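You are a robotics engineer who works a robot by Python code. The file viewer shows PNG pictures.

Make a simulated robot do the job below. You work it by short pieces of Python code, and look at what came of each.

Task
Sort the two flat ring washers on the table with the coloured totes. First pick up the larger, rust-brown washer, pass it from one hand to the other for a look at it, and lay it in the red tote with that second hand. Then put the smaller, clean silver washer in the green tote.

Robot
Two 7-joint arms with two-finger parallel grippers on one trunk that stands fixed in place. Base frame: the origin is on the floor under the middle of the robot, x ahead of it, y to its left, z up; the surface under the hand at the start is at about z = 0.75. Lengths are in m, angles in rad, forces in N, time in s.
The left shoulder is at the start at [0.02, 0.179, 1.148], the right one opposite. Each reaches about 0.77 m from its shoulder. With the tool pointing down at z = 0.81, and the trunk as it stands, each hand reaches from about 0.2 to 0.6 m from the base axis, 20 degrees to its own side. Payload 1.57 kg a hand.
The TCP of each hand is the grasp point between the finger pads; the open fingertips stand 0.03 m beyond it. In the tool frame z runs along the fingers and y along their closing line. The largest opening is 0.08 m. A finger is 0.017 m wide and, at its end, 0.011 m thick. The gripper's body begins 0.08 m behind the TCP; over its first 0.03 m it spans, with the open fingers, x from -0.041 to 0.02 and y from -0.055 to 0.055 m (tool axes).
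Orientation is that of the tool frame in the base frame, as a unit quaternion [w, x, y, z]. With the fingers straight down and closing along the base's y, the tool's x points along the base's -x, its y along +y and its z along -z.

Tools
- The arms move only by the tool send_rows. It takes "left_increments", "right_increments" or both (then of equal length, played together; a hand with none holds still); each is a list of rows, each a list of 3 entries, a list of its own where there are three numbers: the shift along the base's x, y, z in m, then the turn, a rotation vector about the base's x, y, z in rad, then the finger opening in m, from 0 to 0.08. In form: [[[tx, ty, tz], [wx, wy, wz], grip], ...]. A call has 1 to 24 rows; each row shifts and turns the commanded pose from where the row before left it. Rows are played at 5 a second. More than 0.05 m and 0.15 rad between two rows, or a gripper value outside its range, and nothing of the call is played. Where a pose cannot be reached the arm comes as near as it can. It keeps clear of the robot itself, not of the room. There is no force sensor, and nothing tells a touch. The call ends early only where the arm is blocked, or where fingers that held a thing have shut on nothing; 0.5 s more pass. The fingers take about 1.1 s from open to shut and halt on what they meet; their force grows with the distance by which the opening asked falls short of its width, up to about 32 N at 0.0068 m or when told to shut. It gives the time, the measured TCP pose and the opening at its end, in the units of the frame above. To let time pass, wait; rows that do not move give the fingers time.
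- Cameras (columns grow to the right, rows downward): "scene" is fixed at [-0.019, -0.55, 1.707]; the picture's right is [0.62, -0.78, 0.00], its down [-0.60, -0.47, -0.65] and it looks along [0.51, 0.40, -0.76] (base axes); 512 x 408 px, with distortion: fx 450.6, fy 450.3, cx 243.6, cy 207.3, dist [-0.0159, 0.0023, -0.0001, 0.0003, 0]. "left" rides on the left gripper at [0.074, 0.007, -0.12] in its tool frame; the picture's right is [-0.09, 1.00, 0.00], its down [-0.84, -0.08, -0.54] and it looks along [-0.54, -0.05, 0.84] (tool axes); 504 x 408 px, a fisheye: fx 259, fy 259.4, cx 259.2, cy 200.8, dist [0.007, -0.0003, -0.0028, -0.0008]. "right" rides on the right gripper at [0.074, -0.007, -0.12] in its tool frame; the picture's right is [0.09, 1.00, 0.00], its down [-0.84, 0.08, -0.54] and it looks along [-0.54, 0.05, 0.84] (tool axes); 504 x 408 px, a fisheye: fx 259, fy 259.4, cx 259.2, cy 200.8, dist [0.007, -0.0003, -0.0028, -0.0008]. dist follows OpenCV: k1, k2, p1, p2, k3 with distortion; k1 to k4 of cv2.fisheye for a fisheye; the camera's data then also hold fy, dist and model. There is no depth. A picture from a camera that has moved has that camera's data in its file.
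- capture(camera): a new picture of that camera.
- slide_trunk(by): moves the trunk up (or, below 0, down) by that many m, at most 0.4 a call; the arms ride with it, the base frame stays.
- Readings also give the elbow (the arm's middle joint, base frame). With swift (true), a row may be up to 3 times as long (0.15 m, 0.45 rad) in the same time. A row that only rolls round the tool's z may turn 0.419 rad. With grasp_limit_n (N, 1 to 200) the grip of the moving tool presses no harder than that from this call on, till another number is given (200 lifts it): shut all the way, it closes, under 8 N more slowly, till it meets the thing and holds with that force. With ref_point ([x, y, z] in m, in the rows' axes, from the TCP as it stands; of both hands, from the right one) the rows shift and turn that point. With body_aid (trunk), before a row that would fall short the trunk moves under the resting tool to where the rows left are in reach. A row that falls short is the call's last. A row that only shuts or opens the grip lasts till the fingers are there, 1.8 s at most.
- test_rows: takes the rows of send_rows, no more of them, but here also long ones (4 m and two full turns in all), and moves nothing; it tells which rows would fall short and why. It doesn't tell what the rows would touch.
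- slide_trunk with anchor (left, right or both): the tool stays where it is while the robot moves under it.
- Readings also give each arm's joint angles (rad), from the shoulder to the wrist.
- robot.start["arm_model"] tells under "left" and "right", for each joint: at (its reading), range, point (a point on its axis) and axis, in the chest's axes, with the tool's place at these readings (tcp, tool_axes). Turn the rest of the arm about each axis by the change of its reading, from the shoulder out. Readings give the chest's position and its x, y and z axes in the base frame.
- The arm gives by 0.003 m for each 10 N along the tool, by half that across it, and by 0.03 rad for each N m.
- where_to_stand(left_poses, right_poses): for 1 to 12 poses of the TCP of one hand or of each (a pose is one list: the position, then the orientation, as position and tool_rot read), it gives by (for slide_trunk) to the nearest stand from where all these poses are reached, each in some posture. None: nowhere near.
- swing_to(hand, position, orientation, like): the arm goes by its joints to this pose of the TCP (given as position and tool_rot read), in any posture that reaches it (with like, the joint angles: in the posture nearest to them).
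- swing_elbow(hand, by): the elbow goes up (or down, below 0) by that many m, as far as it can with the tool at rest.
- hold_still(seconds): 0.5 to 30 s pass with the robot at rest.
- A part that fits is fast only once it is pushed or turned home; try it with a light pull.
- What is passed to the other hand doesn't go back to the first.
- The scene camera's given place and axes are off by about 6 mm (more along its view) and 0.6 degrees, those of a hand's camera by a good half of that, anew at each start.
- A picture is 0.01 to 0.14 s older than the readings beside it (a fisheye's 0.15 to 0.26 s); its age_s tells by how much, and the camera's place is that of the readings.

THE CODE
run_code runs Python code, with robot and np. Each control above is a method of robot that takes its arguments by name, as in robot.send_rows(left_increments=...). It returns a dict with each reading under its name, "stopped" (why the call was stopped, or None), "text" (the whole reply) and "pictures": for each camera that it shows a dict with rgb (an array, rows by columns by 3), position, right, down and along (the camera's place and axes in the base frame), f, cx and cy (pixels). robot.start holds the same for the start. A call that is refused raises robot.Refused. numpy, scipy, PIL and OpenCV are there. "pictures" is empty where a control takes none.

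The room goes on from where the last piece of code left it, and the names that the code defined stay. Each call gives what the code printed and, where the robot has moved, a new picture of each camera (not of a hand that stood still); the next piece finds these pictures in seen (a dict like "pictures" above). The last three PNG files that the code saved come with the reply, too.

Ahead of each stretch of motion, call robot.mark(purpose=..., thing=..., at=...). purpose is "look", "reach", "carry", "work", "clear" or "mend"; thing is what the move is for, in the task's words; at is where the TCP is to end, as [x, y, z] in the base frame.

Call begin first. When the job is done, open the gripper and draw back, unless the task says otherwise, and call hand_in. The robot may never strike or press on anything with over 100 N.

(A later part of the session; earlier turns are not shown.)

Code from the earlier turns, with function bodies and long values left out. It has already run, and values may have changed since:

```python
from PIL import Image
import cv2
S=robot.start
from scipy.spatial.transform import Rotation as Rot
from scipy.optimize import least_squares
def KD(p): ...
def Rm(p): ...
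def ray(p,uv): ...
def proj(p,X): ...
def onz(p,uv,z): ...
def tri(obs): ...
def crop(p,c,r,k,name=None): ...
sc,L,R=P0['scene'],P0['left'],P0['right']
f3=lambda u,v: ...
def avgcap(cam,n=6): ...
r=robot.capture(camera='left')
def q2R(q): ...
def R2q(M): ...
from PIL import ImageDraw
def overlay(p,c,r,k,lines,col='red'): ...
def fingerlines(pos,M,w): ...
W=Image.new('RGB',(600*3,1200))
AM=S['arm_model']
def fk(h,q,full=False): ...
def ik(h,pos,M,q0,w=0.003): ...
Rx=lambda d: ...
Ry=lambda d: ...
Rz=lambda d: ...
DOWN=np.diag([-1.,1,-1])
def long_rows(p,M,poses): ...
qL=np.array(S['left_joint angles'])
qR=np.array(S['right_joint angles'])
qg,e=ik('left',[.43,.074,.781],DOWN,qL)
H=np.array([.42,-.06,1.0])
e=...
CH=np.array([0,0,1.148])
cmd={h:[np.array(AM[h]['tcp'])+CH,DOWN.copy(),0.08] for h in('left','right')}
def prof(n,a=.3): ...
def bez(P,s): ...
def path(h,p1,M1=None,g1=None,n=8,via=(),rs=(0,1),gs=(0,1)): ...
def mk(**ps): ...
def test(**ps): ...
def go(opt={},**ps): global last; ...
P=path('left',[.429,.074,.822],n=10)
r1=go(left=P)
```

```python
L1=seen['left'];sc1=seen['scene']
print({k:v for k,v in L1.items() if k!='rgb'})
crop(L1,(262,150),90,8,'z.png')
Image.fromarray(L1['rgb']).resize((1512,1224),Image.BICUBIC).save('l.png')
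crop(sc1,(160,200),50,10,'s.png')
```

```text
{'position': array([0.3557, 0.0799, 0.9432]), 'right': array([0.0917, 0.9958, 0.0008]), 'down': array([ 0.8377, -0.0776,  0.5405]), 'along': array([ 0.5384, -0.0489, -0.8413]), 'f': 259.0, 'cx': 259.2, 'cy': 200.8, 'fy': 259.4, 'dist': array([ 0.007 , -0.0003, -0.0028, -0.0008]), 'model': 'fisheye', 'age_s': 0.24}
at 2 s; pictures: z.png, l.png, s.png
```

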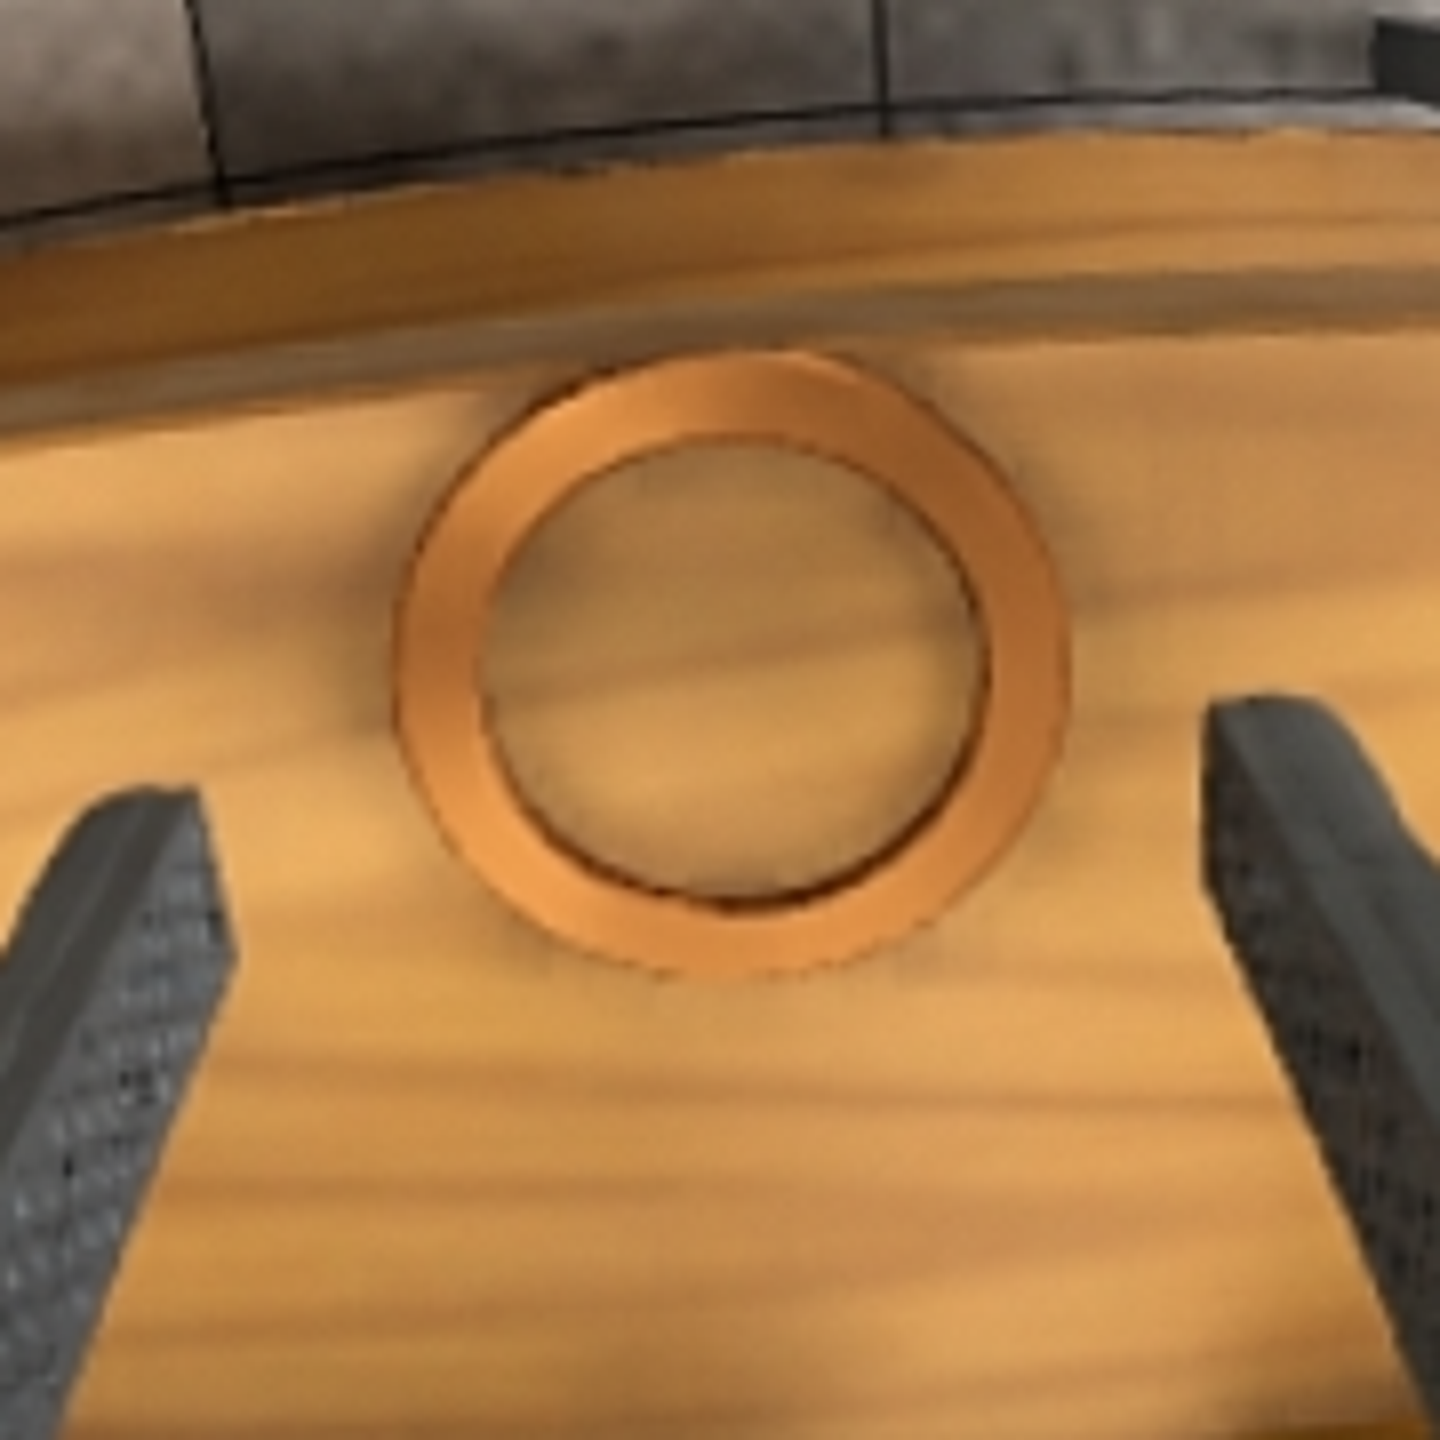

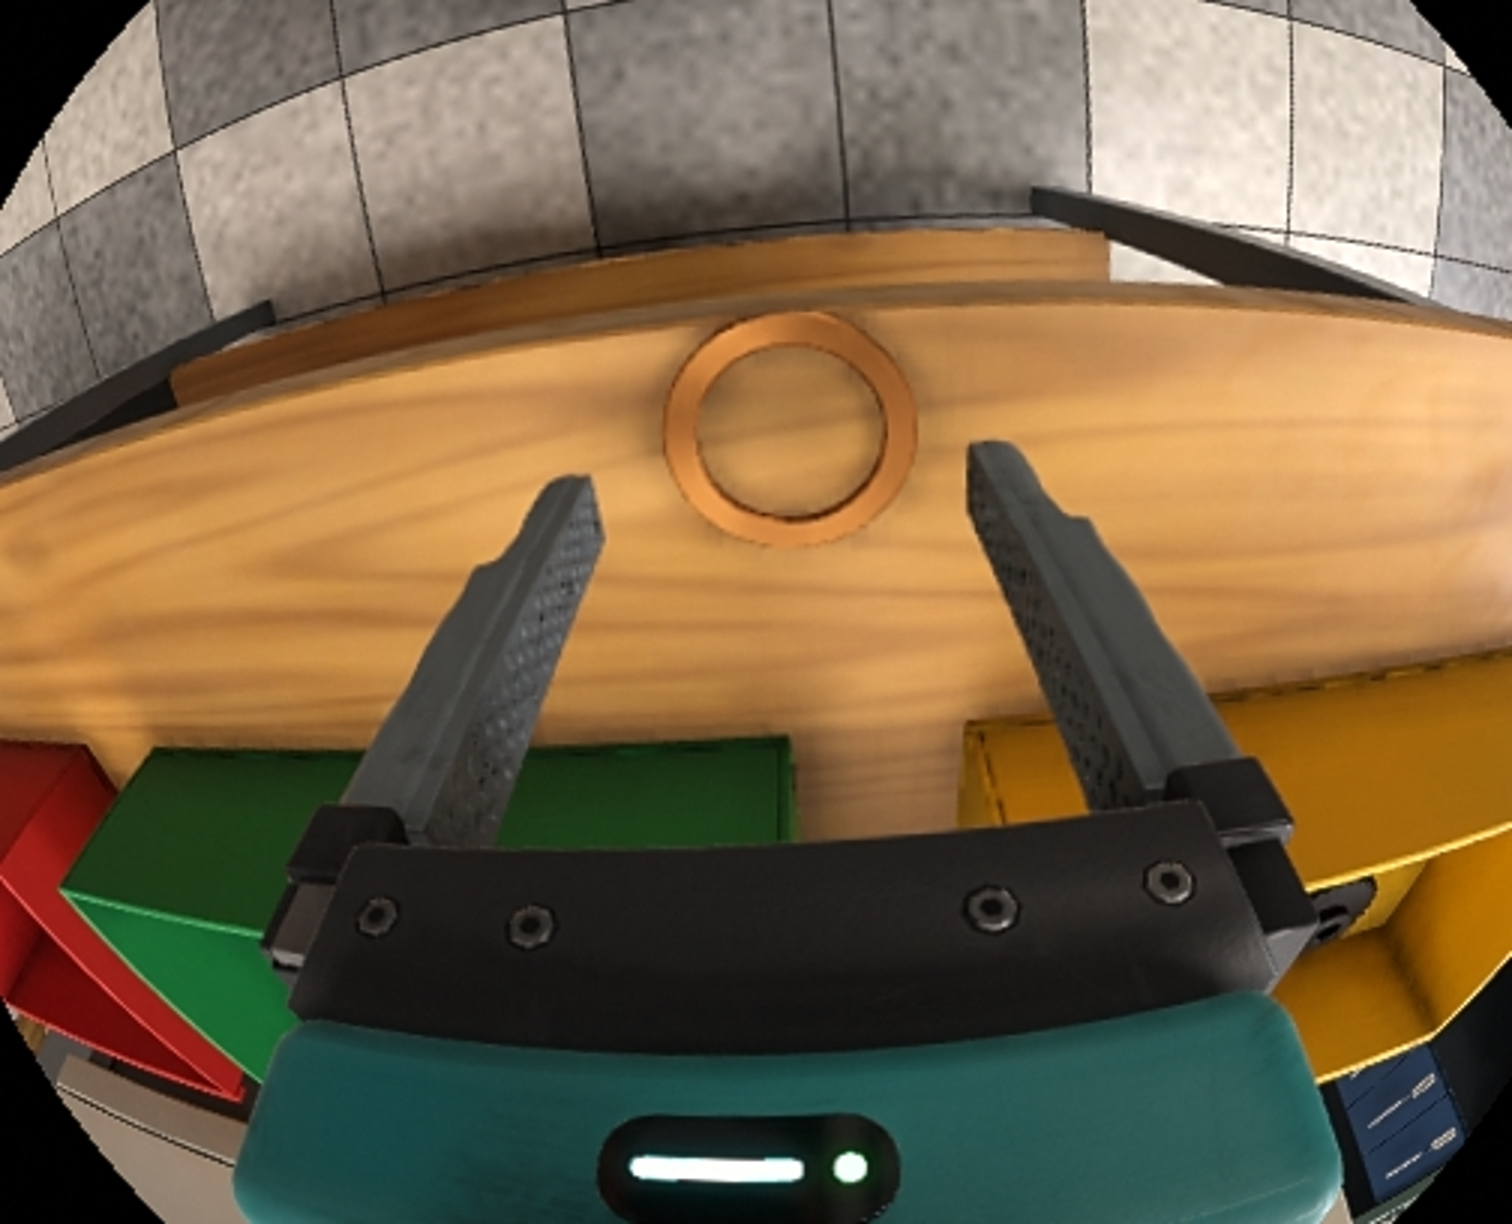

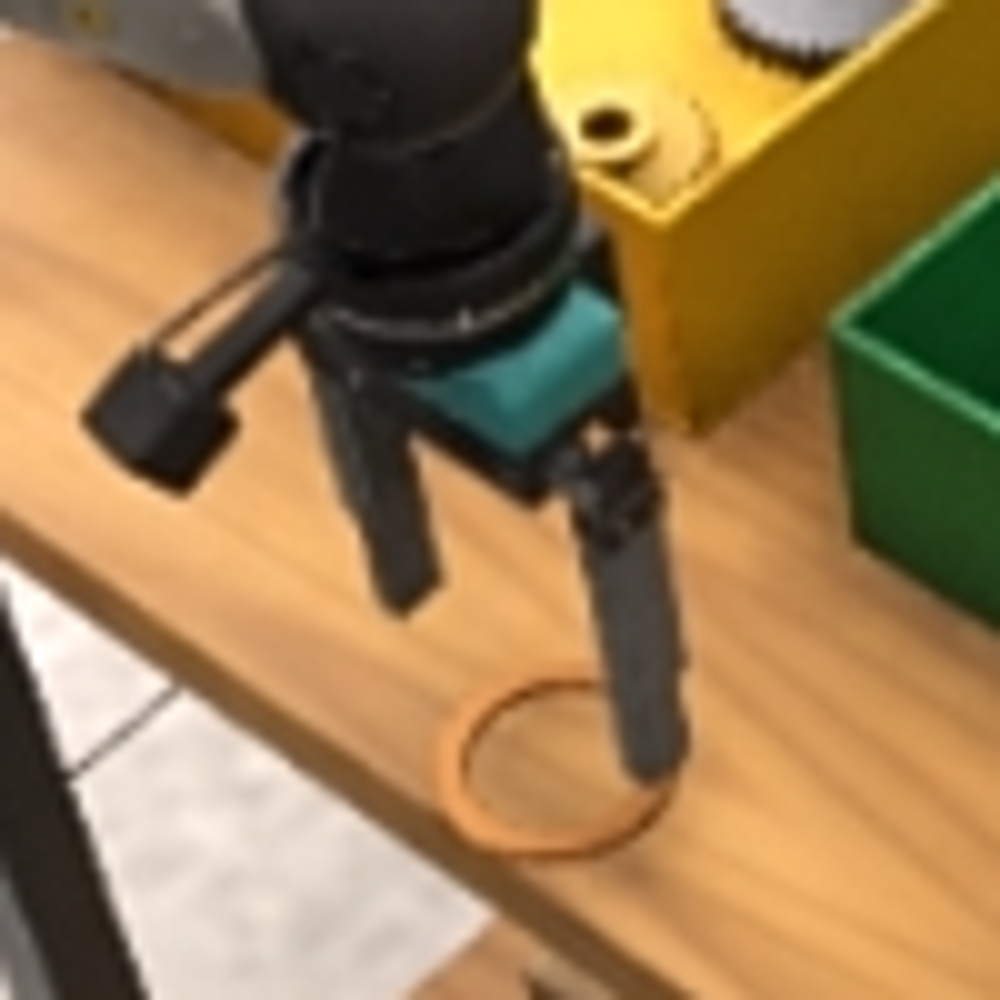

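```python
from scipy import ndimage as ndi
def samp(p,X,ch=None):
    uv=proj(p,X.reshape(-1,3));im=p['rgb'].astype(float)
    o=np.stack([ndi.map_coordinates(im[...,c],[uv[:,1],uv[:,0]],order=3,mode='nearest') for c in range(3)],-1)
    return o.reshape(X.shape[:-1]+(3,))
def grid(c,r,n,M=np.eye(3)):
    a=np.linspace(-r,r,n);A,B=np.meshgrid(a,a,indexing='ij');return np.stack([A,B,0*A],-1)@M.T+np.array(c)
def match(pa,pb,X,r,n=81,m=20):
    st=2*r/(n-1)
    hp=lambda a:(ndi.gaussian_filter(a,1)-ndi.gaussian_filter(a,8)).astype(np.float32)
    A=hp(samp(pa,grid(X,r+m*st,n+2*m)).mean(-1))[m:-m,m:-m];B=hp(samp(pb,grid(X,r+m*st,n+2*m)).mean(-1))
    C=cv2.matchTemplate(B,A,cv2.TM_CCOEFF_NORMED);i,j=np.unravel_index(C.argmax(),C.shape)
    sp=lambda a,b,c:.5*(a-c)/(a-2*b+c)
    d=np.array([i-m+sp(*C[i-1:i+2,j]),j-m+sp(*C[i,j-1:j+2]),0])*st
    return proj(pa,X)[0],proj(pb,X+d)[0],C.max(),d
floor=[]
for uv in[(441,66),(628,30),(293,117),(1198,25),(1336,48),(175,167),(1030,40),(835,50)]:
    X=onz(L,f3(*uv),0.)
    a,b,c,d=match(L,L1,X,.06);print(uv,X,round(c,2),d)
    if c>.7:floor.append((a,b))
W=Image.new('RGB',(1500,750))
for i,p in enumerate((L,L1)):
    W.paste(Image.fromarray(samp(p,grid([.43,.074,.755],.045,751)).clip(0,255).astype(np.uint8)),(750*i,0))
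W.save('z.png')
```

```text
(441, 66) [ 0.1395 -0.4525  0.    ] 0.94 [0.0023 0.0033 0.    ]
(628, 30) [ 0.151  -0.1474  0.    ] 0.87 [0.0021 0.002  0.    ]
(293, 117) [ 0.1403 -0.7434  0.    ] 0.94 [0.0025 0.0049 0.    ]
(1198, 25) [0.1452 0.7571 0.    ] 0.91 [0.0011 0.0023 0.    ]
(1336, 48) [0.1308 1.0536 0.    ] 0.55 [0.0011 0.0046 0.    ]
(175, 167) [ 0.1357 -1.0348  0.    ] 0.91 [0.003  0.0074 0.    ]
(1030, 40) [0.204  0.4587 0.    ] 0.87 [0.0017 0.0019 0.    ]
(835, 50) [0.2207 0.1564 0.    ] 0.95 [0.002  0.0017 0.    ]
at 2 s; pictures: z.png
```

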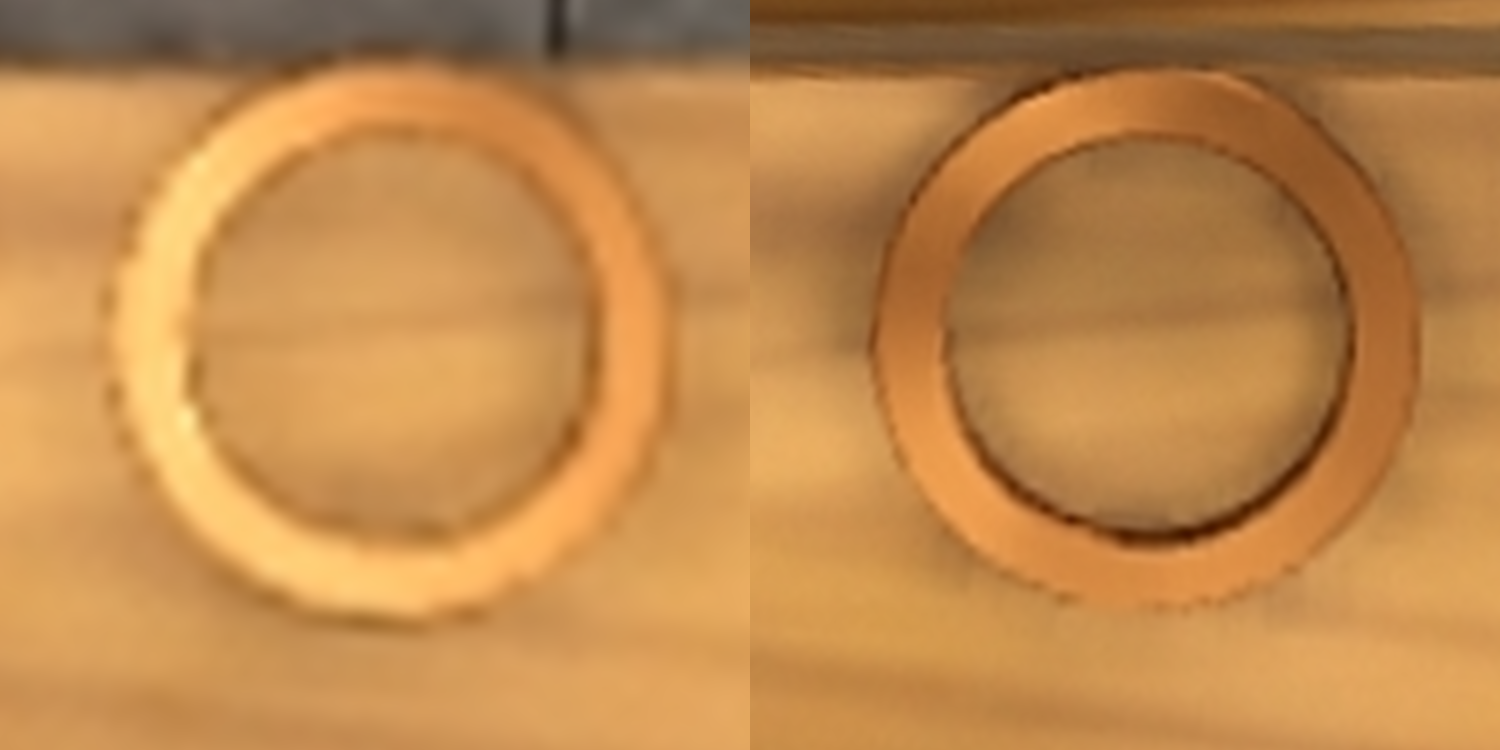

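```python
def adj(p,rv,t):
    q=dict(p);M=Rot.from_rotvec(rv).as_matrix()@Rm(p);q['right'],q['down'],q['along']=M.T;q['position']=p['position']+t;return q
def place(p,pos,M,mount):
    q=dict(p);N=M@mount[0];q['right'],q['down'],q['along']=N.T;q['position']=pos+M@mount[1];return q
def orth(M): return Rot.from_matrix(M).as_matrix()
def mount_of(p,pos,q):
    M=q2R(q);return orth(M.T@Rm(p)),M.T@(p['position']-np.array(pos))
mL0=mount_of(L1,r1['left_position'],r1['left_tool_rot']);mR0=mount_of(R,S['right_position'],S['right_tool_rot'])
print(mL0,mount_of(L,S['left_position'],S['left_tool_rot']),mR0,sep='\n')
# dense alignment of the table top between the two left views
xs=np.arange(.402,.525,.001);ys=np.arange(-.22,.33,.002);A,B=np.meshgrid(xs,ys,indexing='ij')
L1a=adj(L1,[0,0,0],[0,0,0])
def wood(im): return (im[...,0]>150)&(im[...,0]-im[...,2]>70)
G=np.stack([A,B,A*0+.75],-1)
msk=ndi.binary_erosion(wood(samp(L1,G))&wood(samp(L,G))&(np.hypot(A-.426,B-.076)>.04),iterations=5)
def hp(im):
    g=im[...,1];m=msk.astype(float);return (ndi.gaussian_filter(g*m,1.2)/(ndi.gaussian_filter(m,1.2)+1e-6)-ndi.gaussian_filter(g*m,6)/(ndi.gaussian_filter(m,6)+1e-6))[msk]
def f(x):
    a=adj(L,x[1:4]*.01,0);b=adj(L1,(x[1:4]+x[4:7])*.01,x[7:10]*.01);G=np.stack([A,B,A*0+.75+x[0]*.01],-1)
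    u,v=hp(samp(a,G)),hp(samp(b,G))
    fl=np.concatenate([proj(b,onz(a,ua,0.))[0]-ub for ua,ub in floor])/.15
    return np.r_[(u/u.std()-v/v.std())*.4,fl,x[1:4]/.5,x[4:7]/.15,x[7:10]/.07]
s=least_squares(f,np.zeros(10)+1e-3,diff_step=None,x_scale=1,jac='3-point',max_nfev=25)
print(msk.sum(),s.x*.01,np.sqrt(np.diag(np.linalg.inv(s.jac.T@s.jac)))*.01,(s.fun[:msk.sum()]/.4).std())
Image.fromarray(np.vstack([samp(L,G),samp(L1,G)]).clip(0,255).astype(np.uint8)).resize((1650,740)).save('z.png')
```

```text
(array([[-0.0897, -0.8379, -0.5384],
       [ 0.996 , -0.0759, -0.0478],
       [-0.0008, -0.5406,  0.8413]]), array([ 0.0738,  0.0063, -0.1202]))
(array([[-0.0893, -0.8377, -0.5387],
       [ 0.996 , -0.0742, -0.0497],
       [ 0.0017, -0.541 ,  0.841 ]]), array([ 0.0722,  0.006 , -0.1206]))
(array([[ 0.0918, -0.8385, -0.5371],
       [ 0.9958,  0.0771,  0.0499],
       [-0.0004, -0.5394,  0.842 ]]), array([ 0.074 , -0.0047, -0.1196]))
21312 [-0.0036 -0.003  -0.0011 -0.0032 -0.0024 -0.0001  0.0002 -0.0016 -0.0003
  0.0008] [0.0006 0.0005 0.0004 0.0009 0.0003 0.0003 0.0003 0.0002 0.0003 0.0004] 0.3128850088758993
at 2 s; pictures: z.png
```

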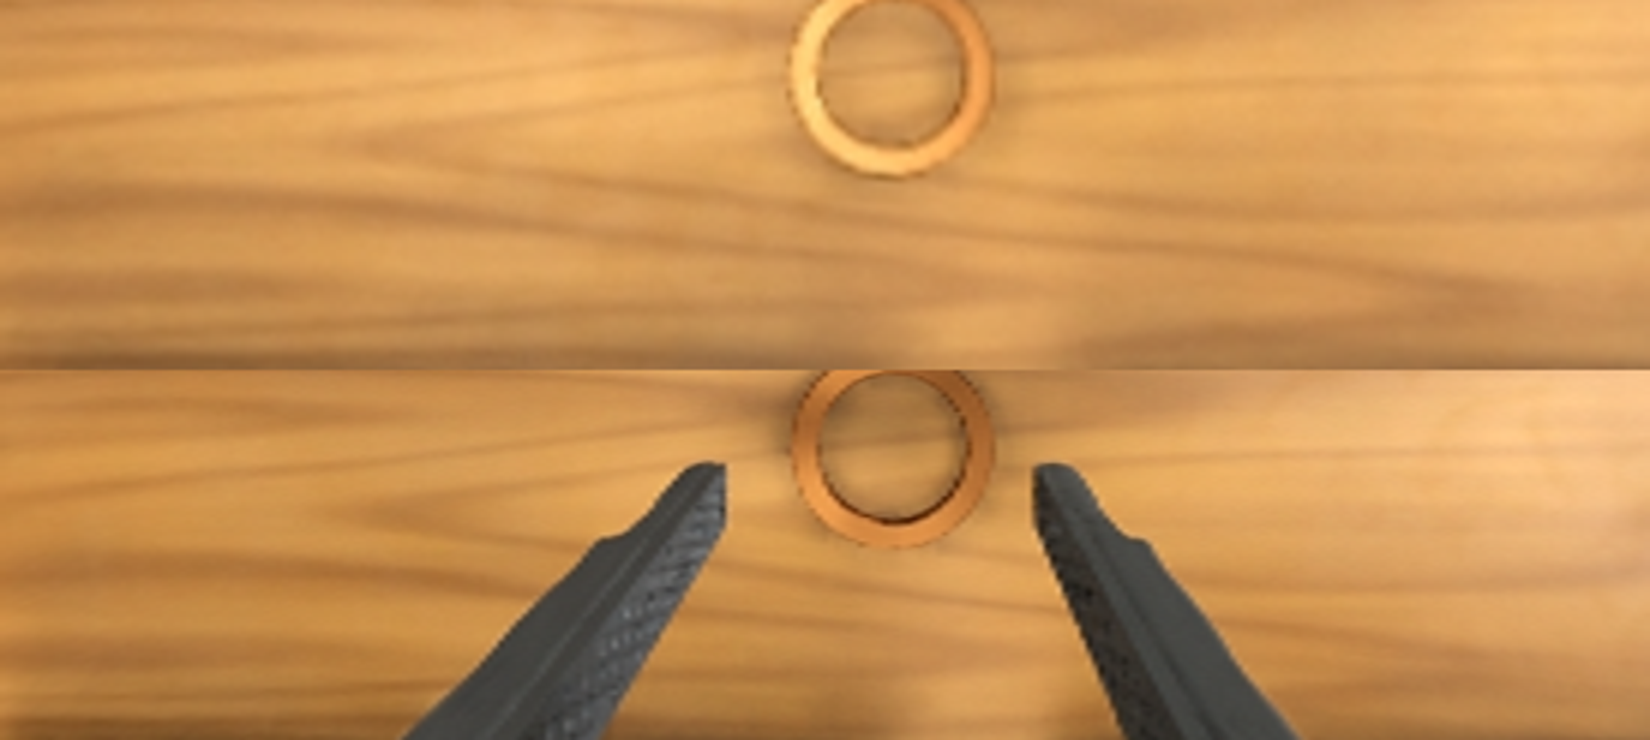

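```python
xx=s.x*.01
L1c=adj(L1,xx[1:4]+xx[4:7],xx[7:10]);C=L1c['position'];hc=C[2]-(.75+xx[0]);print(C,hc)
def edge(p,a,b,n=81,w=(1,1,1)):
    t=np.linspace(0,1,n);X=np.array(a)+t[:,None]*(np.array(b)-np.array(a));v=samp(p,X)@np.array(w,float)
    g=np.abs(ndi.gaussian_filter1d(v,2,order=1));i=g.argmax();m=(g>g[i]*.5)&(abs(np.arange(n)-i)<n/5)
    return (X[m]*g[m,None]).sum(0)/g[m].sum()
zt=C[2]-.15
Image.fromarray(samp(L1c,grid([.43,.074,zt],.06,1201)).clip(0,255).astype(np.uint8)).save('z.png')
for x in np.arange(.419,.434,.002):
    a=edge(L1c,[x,.031,zt],[x,.038,zt]);b=edge(L1c,[x,.111,zt],[x,.118,zt]);print(round(x,3),a[1],b[1],b[1]-a[1],(a[1]+b[1])/2)
for y in(.031,.029,.117,.119):print(edge(L1c,[.412,y,zt],[.422,y,zt]))
Image.fromarray(samp(L1c,grid([.43,.074,C[2]-hc+.003],.04,801)).clip(0,255).astype(np.uint8)).save('l.png')
```

```text
[0.3541 0.0796 0.944 ] 0.19758504588053472
0.419 0.03291028417880844 0.11256945495206777 0.07965917077325933 0.0727398695654381
0.421 0.033071243464977036 0.11255605457759711 0.07948481111262007 0.07281364902128708
0.423 0.03281479232657035 0.11260461994038556 0.07978982761381521 0.07270970613347796
0.425 0.03295765320247643 0.11261575069389382 0.07965809749141739 0.07278670194818512
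0.427 0.0327647987701506 0.11269232441176469 0.0799275256416141 0.07272856159095764
0.429 0.03308411710568415 0.11278383137936476 0.07969971427368061 0.07293397424252446
0.431 0.0324850498312639 0.11313317690676651 0.08064812707550262 0.0728091133690152
0.433 0.03151284057781666 0.11410460264029684 0.08259176206248017 0.07280872160905676
[0.4142 0.031  0.794 ]
[0.4136 0.029  0.794 ]
[0.414 0.117 0.794]
[0.4141 0.119  0.794 ]
at 2 s; pictures: z.png, l.png
```

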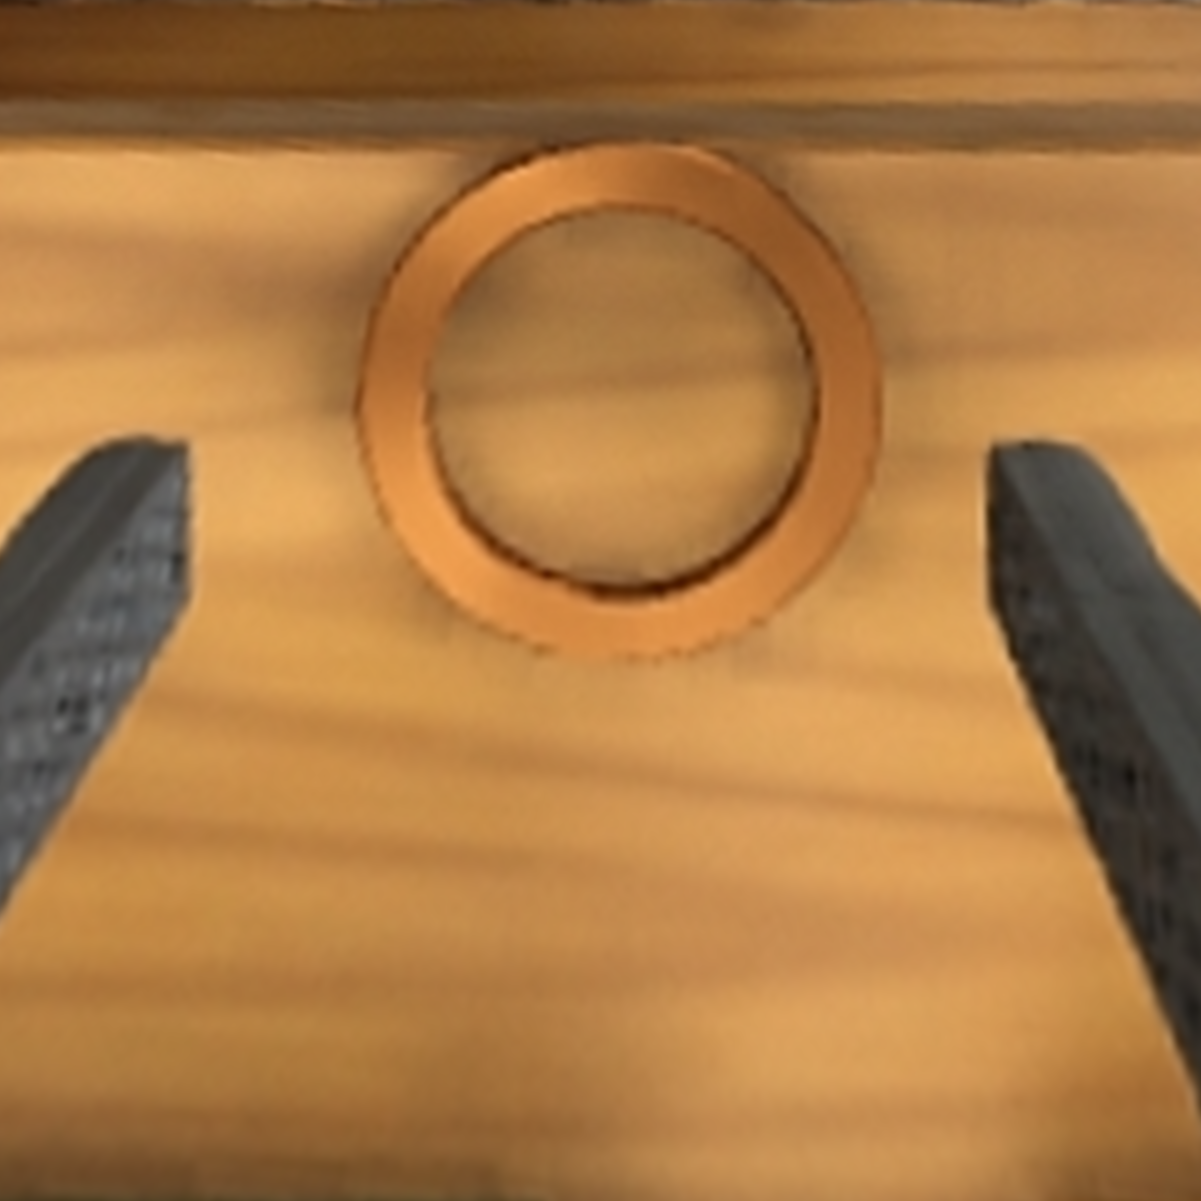

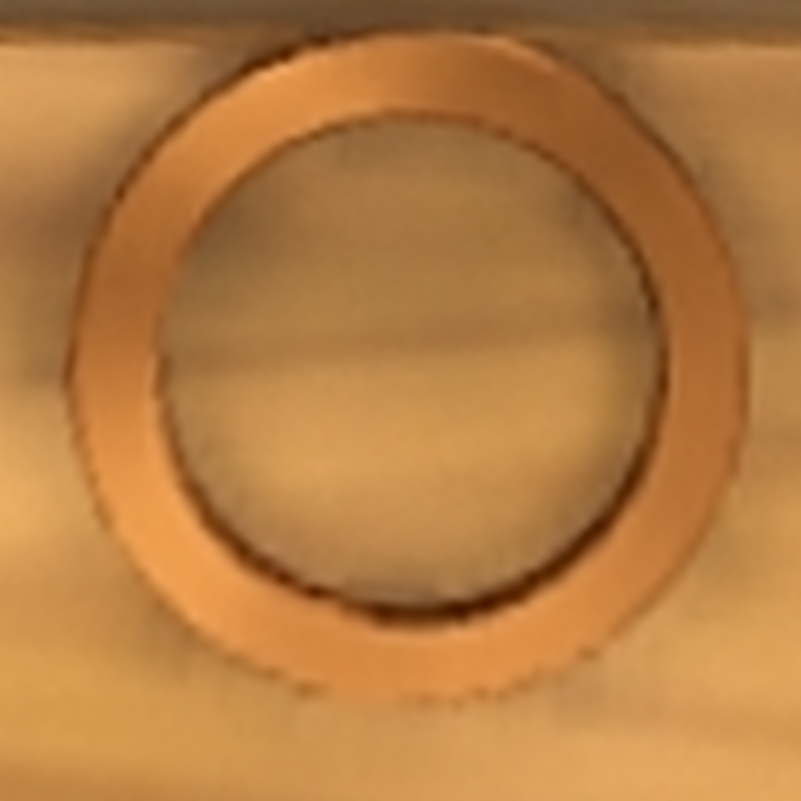

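```python
tip=np.array([.429,.074,.792]);ringxy=tip[:2]+[.0046,.0022]
a=proj(sc1,tip+[-.0083,.04,0])[0];a2=proj(sc1,tip+[.0083,.04,0])[0]
off=np.array([149.85,211.25])-a;print(off,a2+off)
for z in(.746,.748,.75,.752,.754):print(z,proj(sc1,[*ringxy,z])[0]+off)
sca=dict(sc1);sca['cx']+=off[0];sca['cy']+=off[1]
th=np.linspace(0,2*np.pi,60);circ=lambda c,r,M=np.eye(3):np.c_[r*np.cos(th),r*np.sin(th),0*th]@M.T+np.array(c)
overlay(sca,(162,218),26,20,fingerlines(cmd['left'][0],DOWN,.08)+[circ([*ringxy,.749],.0338),circ([*ringxy,.749],.0255)],'blue').save('z.png')
```

```text
[ 0.2818 -2.78  ] [154.3846 207.4751]
0.746 [165.8422 225.9344]
0.748 [165.7441 225.4795]
0.75 [165.6459 225.0235]
0.752 [165.5473 224.5664]
0.754 [165.4486 224.1081]
at 2 s; pictures: z.png
```

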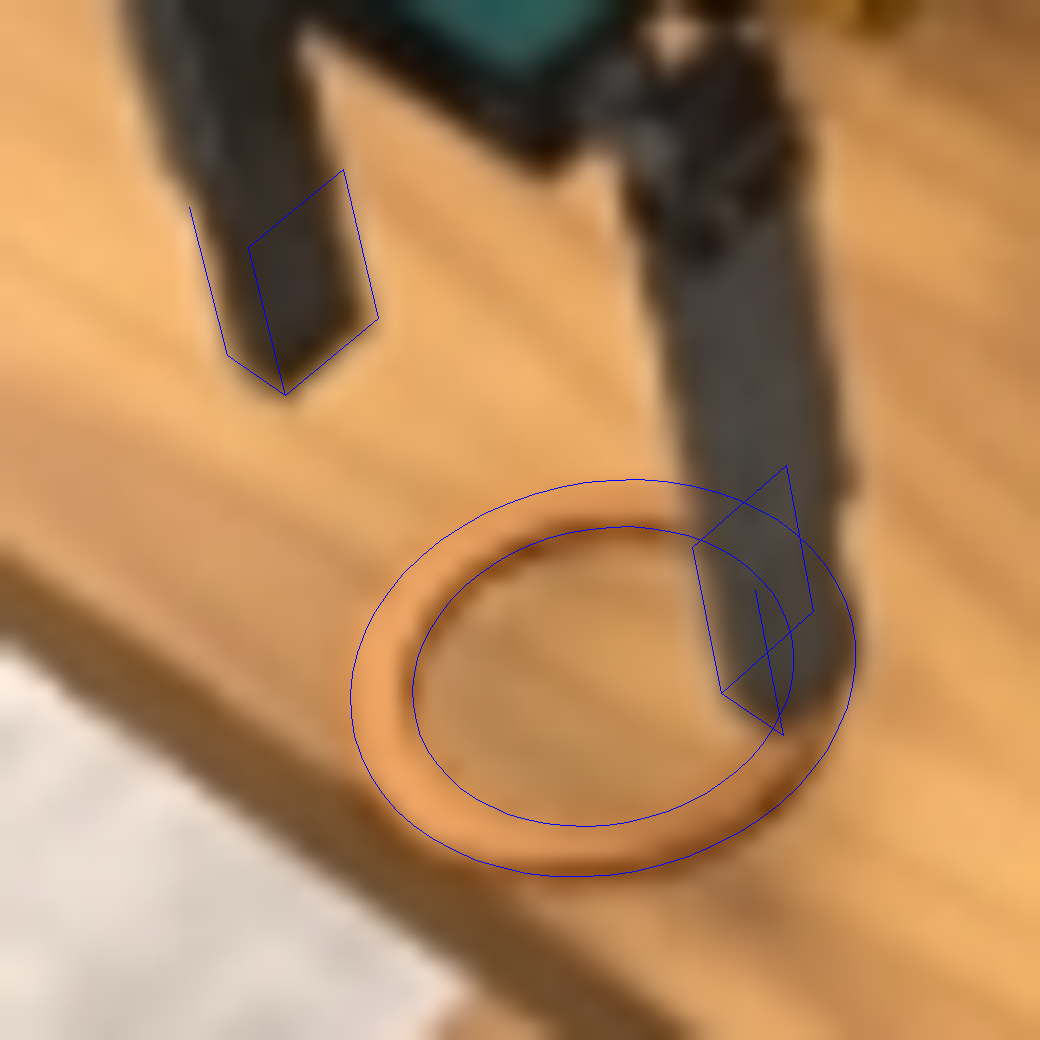

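```python
tg=[.4336,.0762,.7765]
robot.mark(purpose='reach',thing='rust-brown washer',at=tg)
r2=go(left=path('left',tg,n=5,via=[[.4336,.0762,.81]]))
```

```text
left 5 max step 0.0125 0.0
left cmd [0.4336 0.0762 0.7765] err [-0.0007  0.      0.0031] [ 0.     0.    -0.002]
None clock: 3.8
left_position: [0.4329, 0.0762, 0.7796]
left_tool_rot: [0.0, 0.001, 1.0, 0.0]
left_grip_width: 0.0797
left_joint angles: [1.316, 0.463, -1.738, 1.466, -1.777, 1.272, -2.089]
left_elbow: [0.2821, 0.286, 1.0723]
right_position: [0.4425, -0.3501, 1.155]
right_tool_rot: [0.001, 0.0, 1.0, 0.0]
right_grip_width: 0.0801
right_joint angles: [2.072, 0.876, -1.623, 1.11, -1.424, 2.011, -2.883]
right_elbow: [0.2028, -0.3872, 1.2471]
left joints allow a turn about the tool's z of: [0.873, -5.236]
trunk travel left (down, up): [-0.201, 0.369]
chest position: [-0.0014, 0.0001, 1.1477]
chest axes: [[1.0, 0.0, 0.0008], [0.0, 1.0, 0.0], [-0.0008, 0.0, 1.0]]
at 4 s; pictures: scene, left
```

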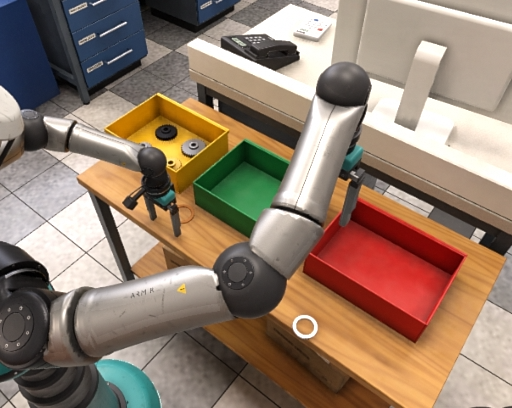

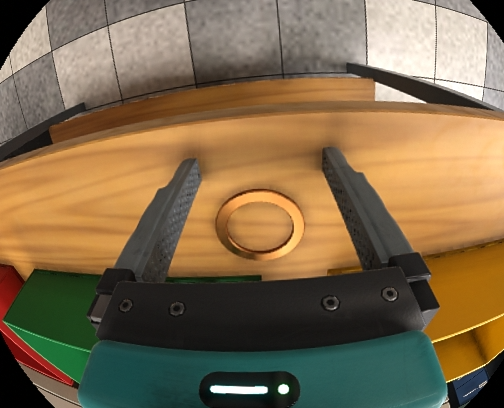

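```python
L2a=seen['left'];L2=robot.capture(camera='left')['pictures']['left']
print(np.abs(L2['rgb'].astype(float)-L2a['rgb'])[180:270,210:310].mean())
# left mount calibrated so that the fingertips sit at their known place
mL=(orth(DOWN.T@Rm(L1c)),DOWN.T@(C-np.array([.4223,.0728,C[2]-.1503]))+[0,0,.03]);print(mL[1])
p2=np.array([.4333,.0762,.7796]);L2c=place(L2,p2,DOWN,mL)
Image.fromarray(samp(L2c,grid([.46,.076,.7535],.1,1001)).clip(0,255).astype(np.uint8)).save('z.png')
crop(seen['scene'],(175,210),50,10,'s.png')
crop(L2,(262,200),90,7,'l.png')
```

```text
4.96637037037037
[ 0.0682  0.0068 -0.1203]
at 4 s; pictures: z.png, s.png, l.png
```

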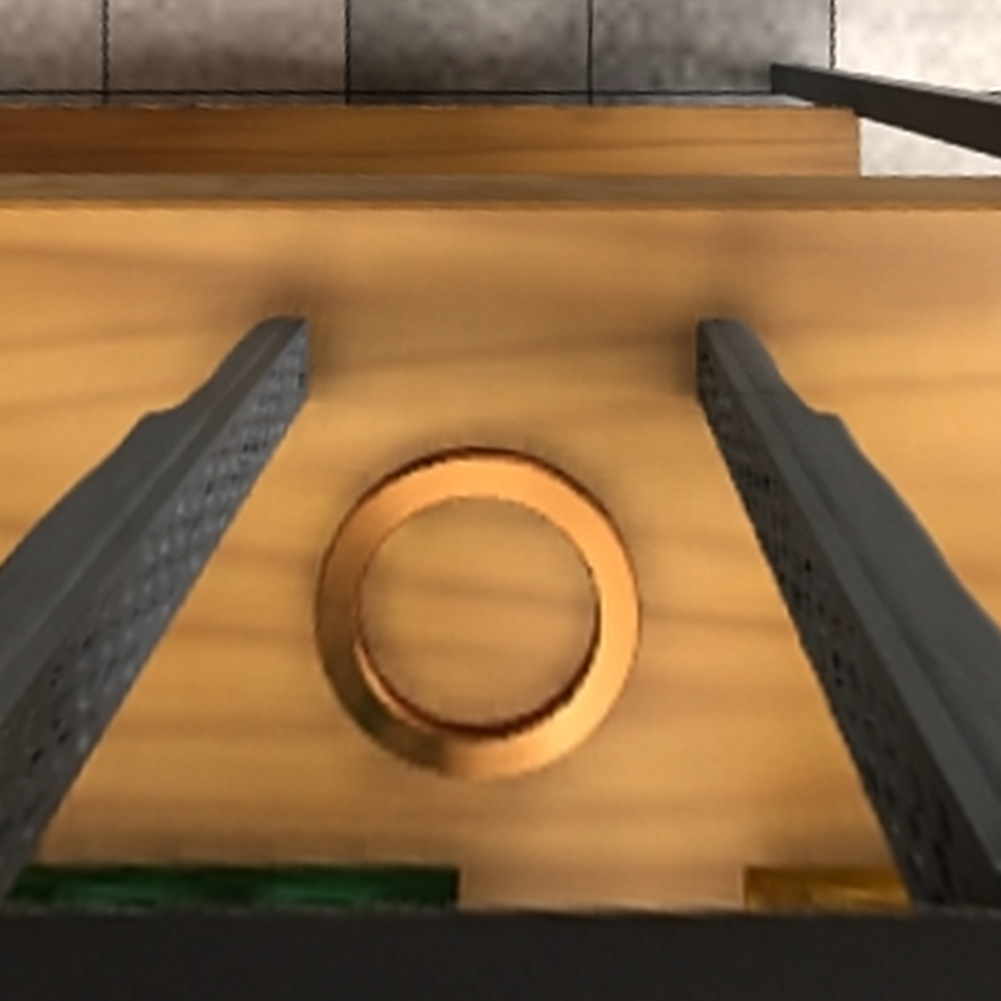

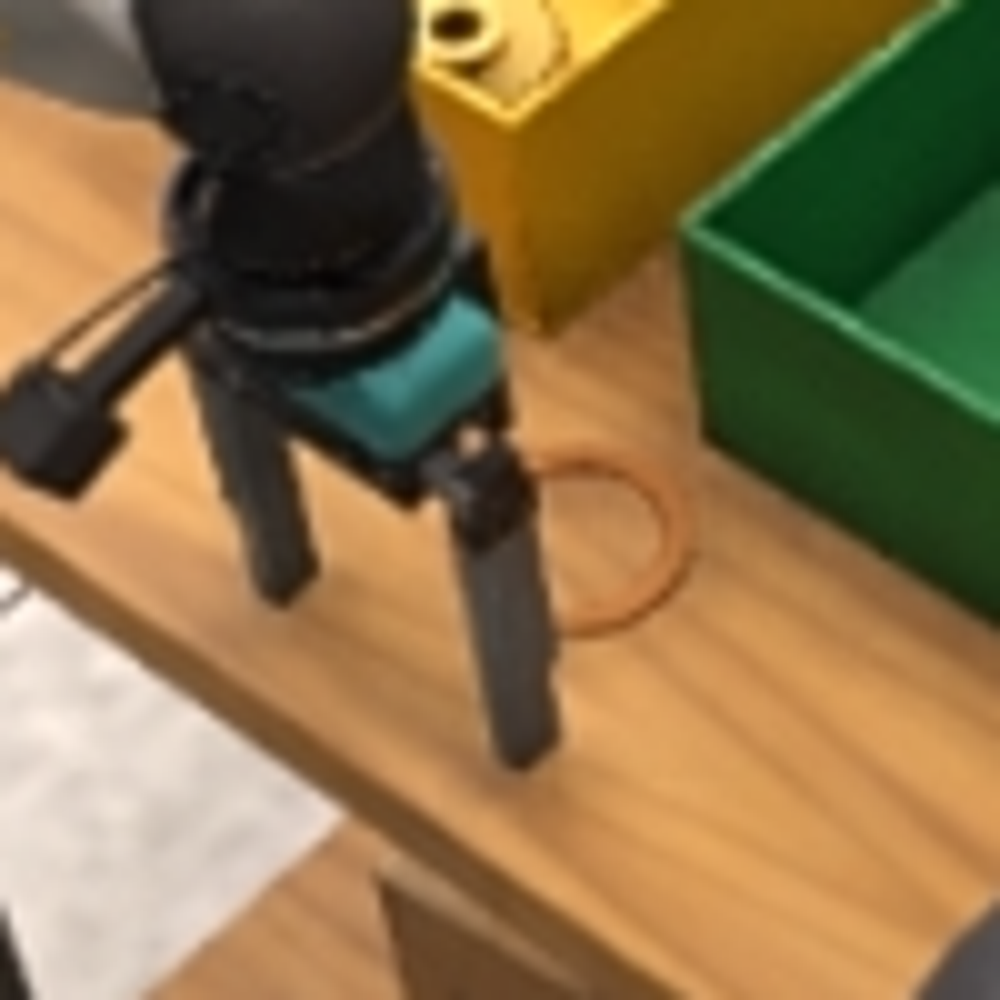

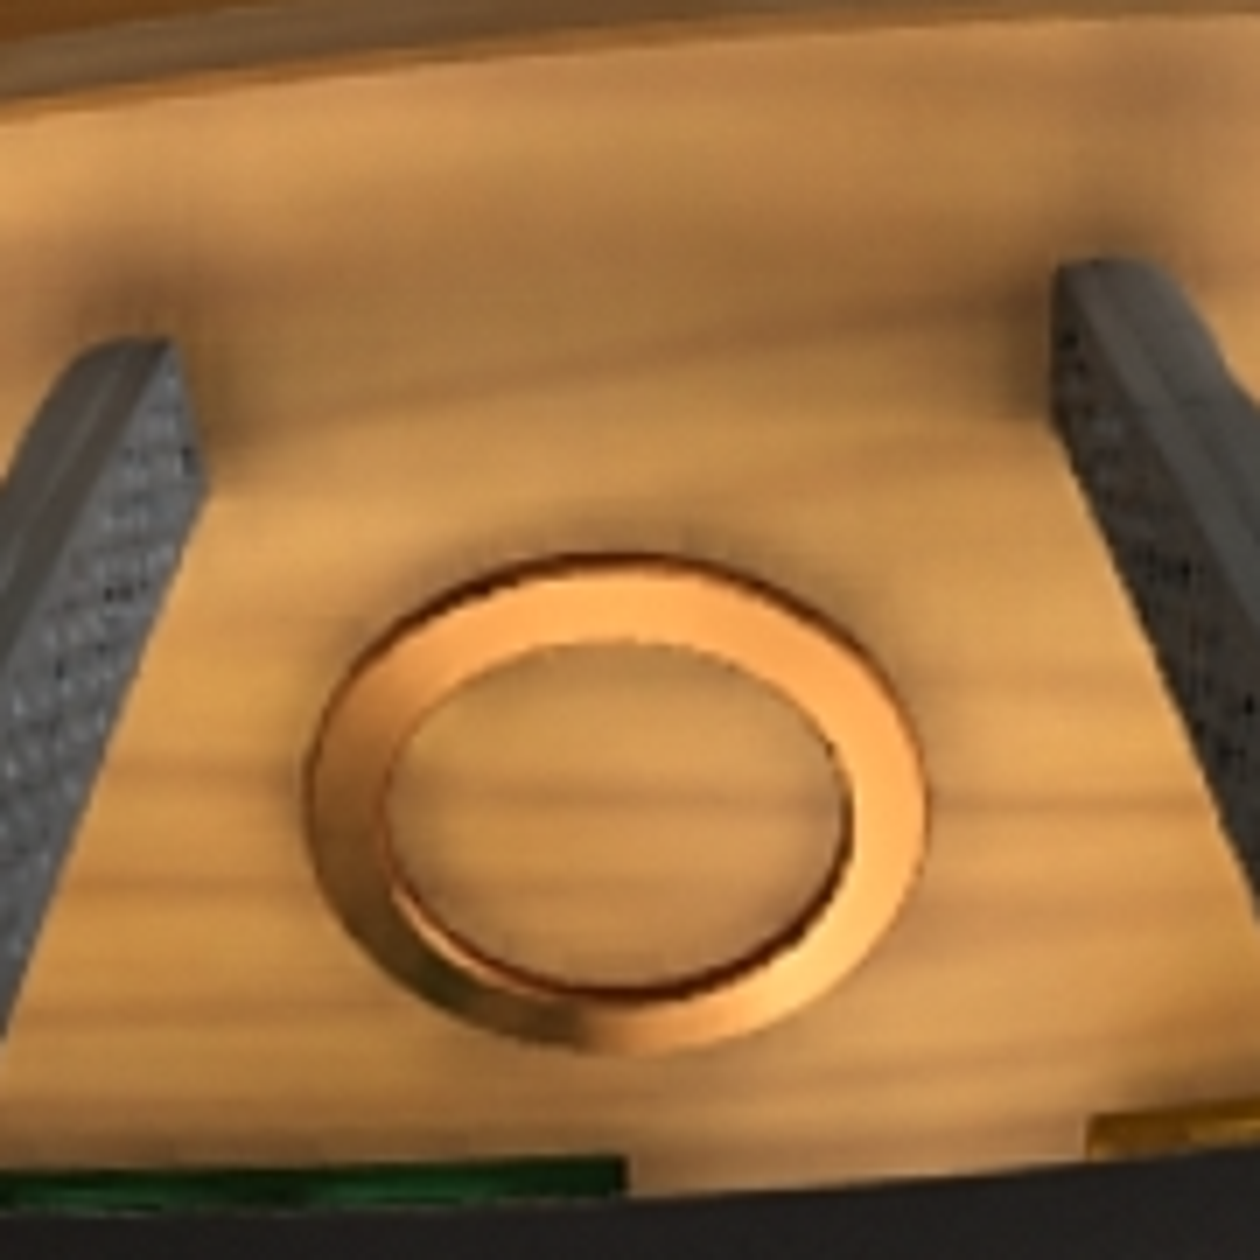

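```python
L2b=robot.capture(camera='left')['pictures']['left']
print(np.abs(L2b['rgb'].astype(float)-L2['rgb'])[180:270,210:310].mean())
W=Image.new('RGB',(1503,501))
for i,p in enumerate((L2a,L2,L2b)):
    W.paste(Image.fromarray(samp(place(p,p2,DOWN,mL),grid([.484,.072,.753],.05,501)).clip(0,255).astype(np.uint8)),(501*i,0))
W.save('z.png')
L1d=place(L1,np.array([.429,.074,.8225]),DOWN,mL);L2c=place(L2b,p2,DOWN,mL)
xs=np.arange(.408,.525,.001);ys=np.arange(-.15,.3,.002);A,B=np.meshgrid(xs,ys,indexing='ij');G=np.stack([A,B,A*0+.75],-1)
msk=ndi.binary_erosion(wood(samp(L1d,G))&wood(samp(L2c,G))&(np.hypot(A-.433,B-.076)>.06)&(np.hypot(A-.484,B-.072)>.04),iterations=5)
def f(x):
    b=adj(L2c,x[1:4]*.01,x[4:7]*.01);G=np.stack([A,B,A*0+.75+x[0]*.01],-1)
    u,v=hp(samp(L1d,G)),hp(samp(b,G))
    return np.r_[(u/u.std()-v/v.std())*.4,x[1:4]/.15,x[4:7]/.1]
s=least_squares(f,np.zeros(7)+1e-3,jac='3-point',max_nfev=25)
print(s.x*.01,np.sqrt(np.diag(np.linalg.inv(s.jac.T@s.jac)))*.01,(s.fun[:msk.sum()]/.4).std())
print(fk('left',r1['left_joint angles'])[0],fk('left',r2['left_joint angles'])[0])
```

```text
6.916037037037037
[ 0.0003 -0.0006  0.0002  0.0002 -0.0023 -0.0001  0.0015] [0.0004 0.001  0.0013 0.0007 0.0002 0.0004 0.0003] 0.2050643381993202
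[0.4297 0.0742 0.8225] [0.4334 0.0761 0.78  ]
at 4 s; pictures: z.png
```

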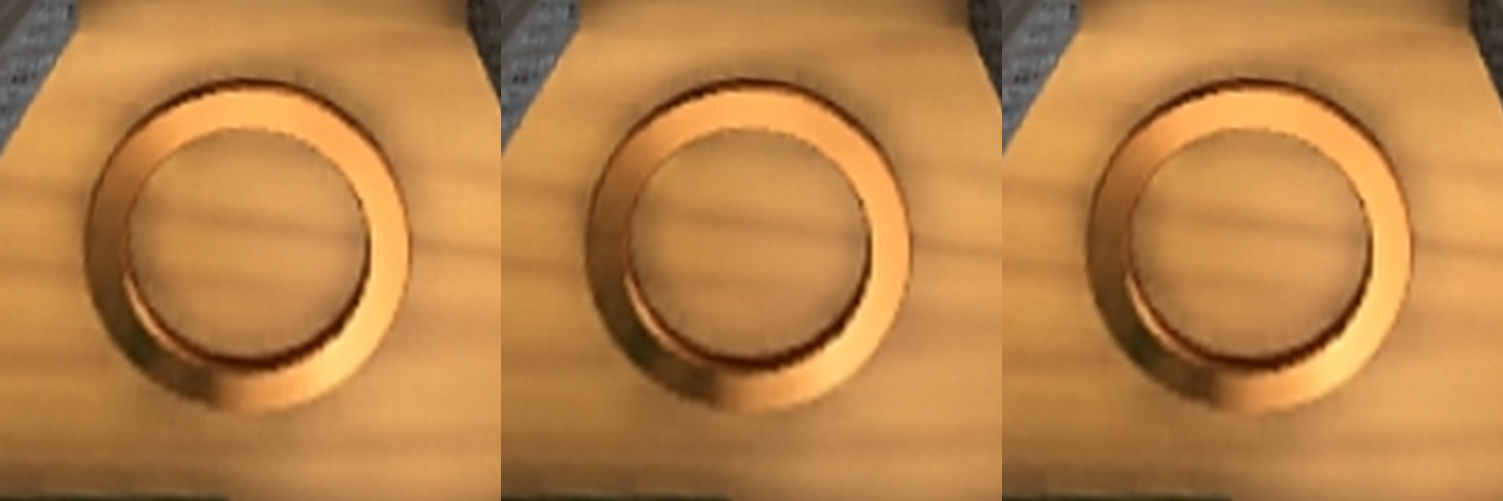

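```python
tg=[.483,.0716,.7802]
robot.mark(purpose='mend',thing='rust-brown washer',at=tg)
P=path('left',tg,n=6,via=[[.4336,.0762,.797],[.483,.0716,.797]])
print([p[0] for p in P])
r3=go(left=P)
```

```text
[array([0.4343, 0.0761, 0.7805]), array([0.4429, 0.0753, 0.7889]), array([0.4573, 0.074 , 0.7923]), array([0.4719, 0.0726, 0.7908]), array([0.482 , 0.0717, 0.7841]), array([0.483 , 0.0716, 0.7802])]
left 6 max step 0.0148 0.0
left cmd [0.483  0.0716 0.7802] err [-0.0015  0.0004 -0.0009] [ 0.     0.002 -0.002]
None clock: 5.4
left_position: [0.4815, 0.072, 0.7793]
left_tool_rot: [-0.001, 0.001, 1.0, 0.0]
left_grip_width: 0.0797
left_joint angles: [1.314, 0.333, -1.703, 1.159, -1.712, 1.278, -2.279]
left_elbow: [0.2953, 0.247, 1.0702]
right_position: [0.4437, -0.35, 1.1534]
right_tool_rot: [0.001, 0.0, 1.0, 0.0]
right_grip_width: 0.0801
right_joint angles: [2.072, 0.876, -1.623, 1.11, -1.424, 2.011, -2.883]
right_elbow: [0.2028, -0.3872, 1.2471]
left joints allow a turn about the tool's z of: [0.698, -5.411]
trunk travel left (down, up): [-0.201, 0.369]
chest position: [0.0001, 0.0002, 1.1479]
chest axes: [[1.0, 0.0, 0.0], [0.0, 1.0, 0.0], [0.0, 0.0, 1.0]]
at 5 s; pictures: scene, left
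```

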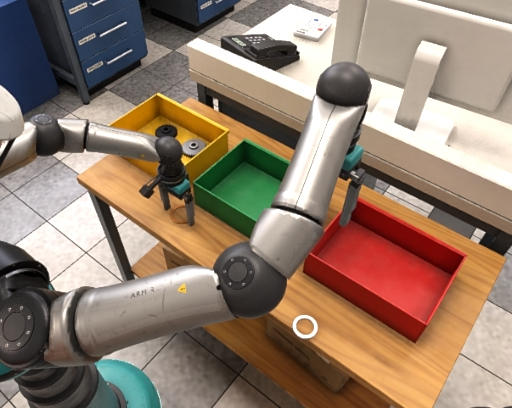

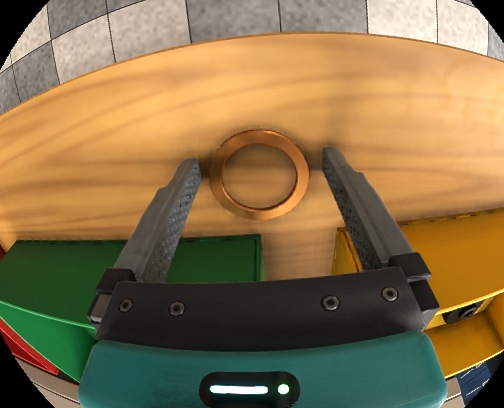

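```python
def toolview(p,mount,z=.027,r=.06,n=1001,name='z.png',M=DOWN):
    # top view of the plane through the tool point (0,0,z), with the tool in orientation M
    q=place(p,np.zeros(3),M,mount);im=Image.fromarray(samp(q,grid(M[:,2]*z,r,n)).clip(0,255).astype(np.uint8))
    d=ImageDraw.Draw(im);d.line([(0,n//2),(n,n//2)],fill='blue');d.line([(n//2,0),(n//2,n)],fill='blue')
    if name:im.save(name)
    return im
L3=robot.capture(camera='left')['pictures']['left']
toolview(L3,mL,r=.05)
```

```text
at 5 s; pictures: z.png
```

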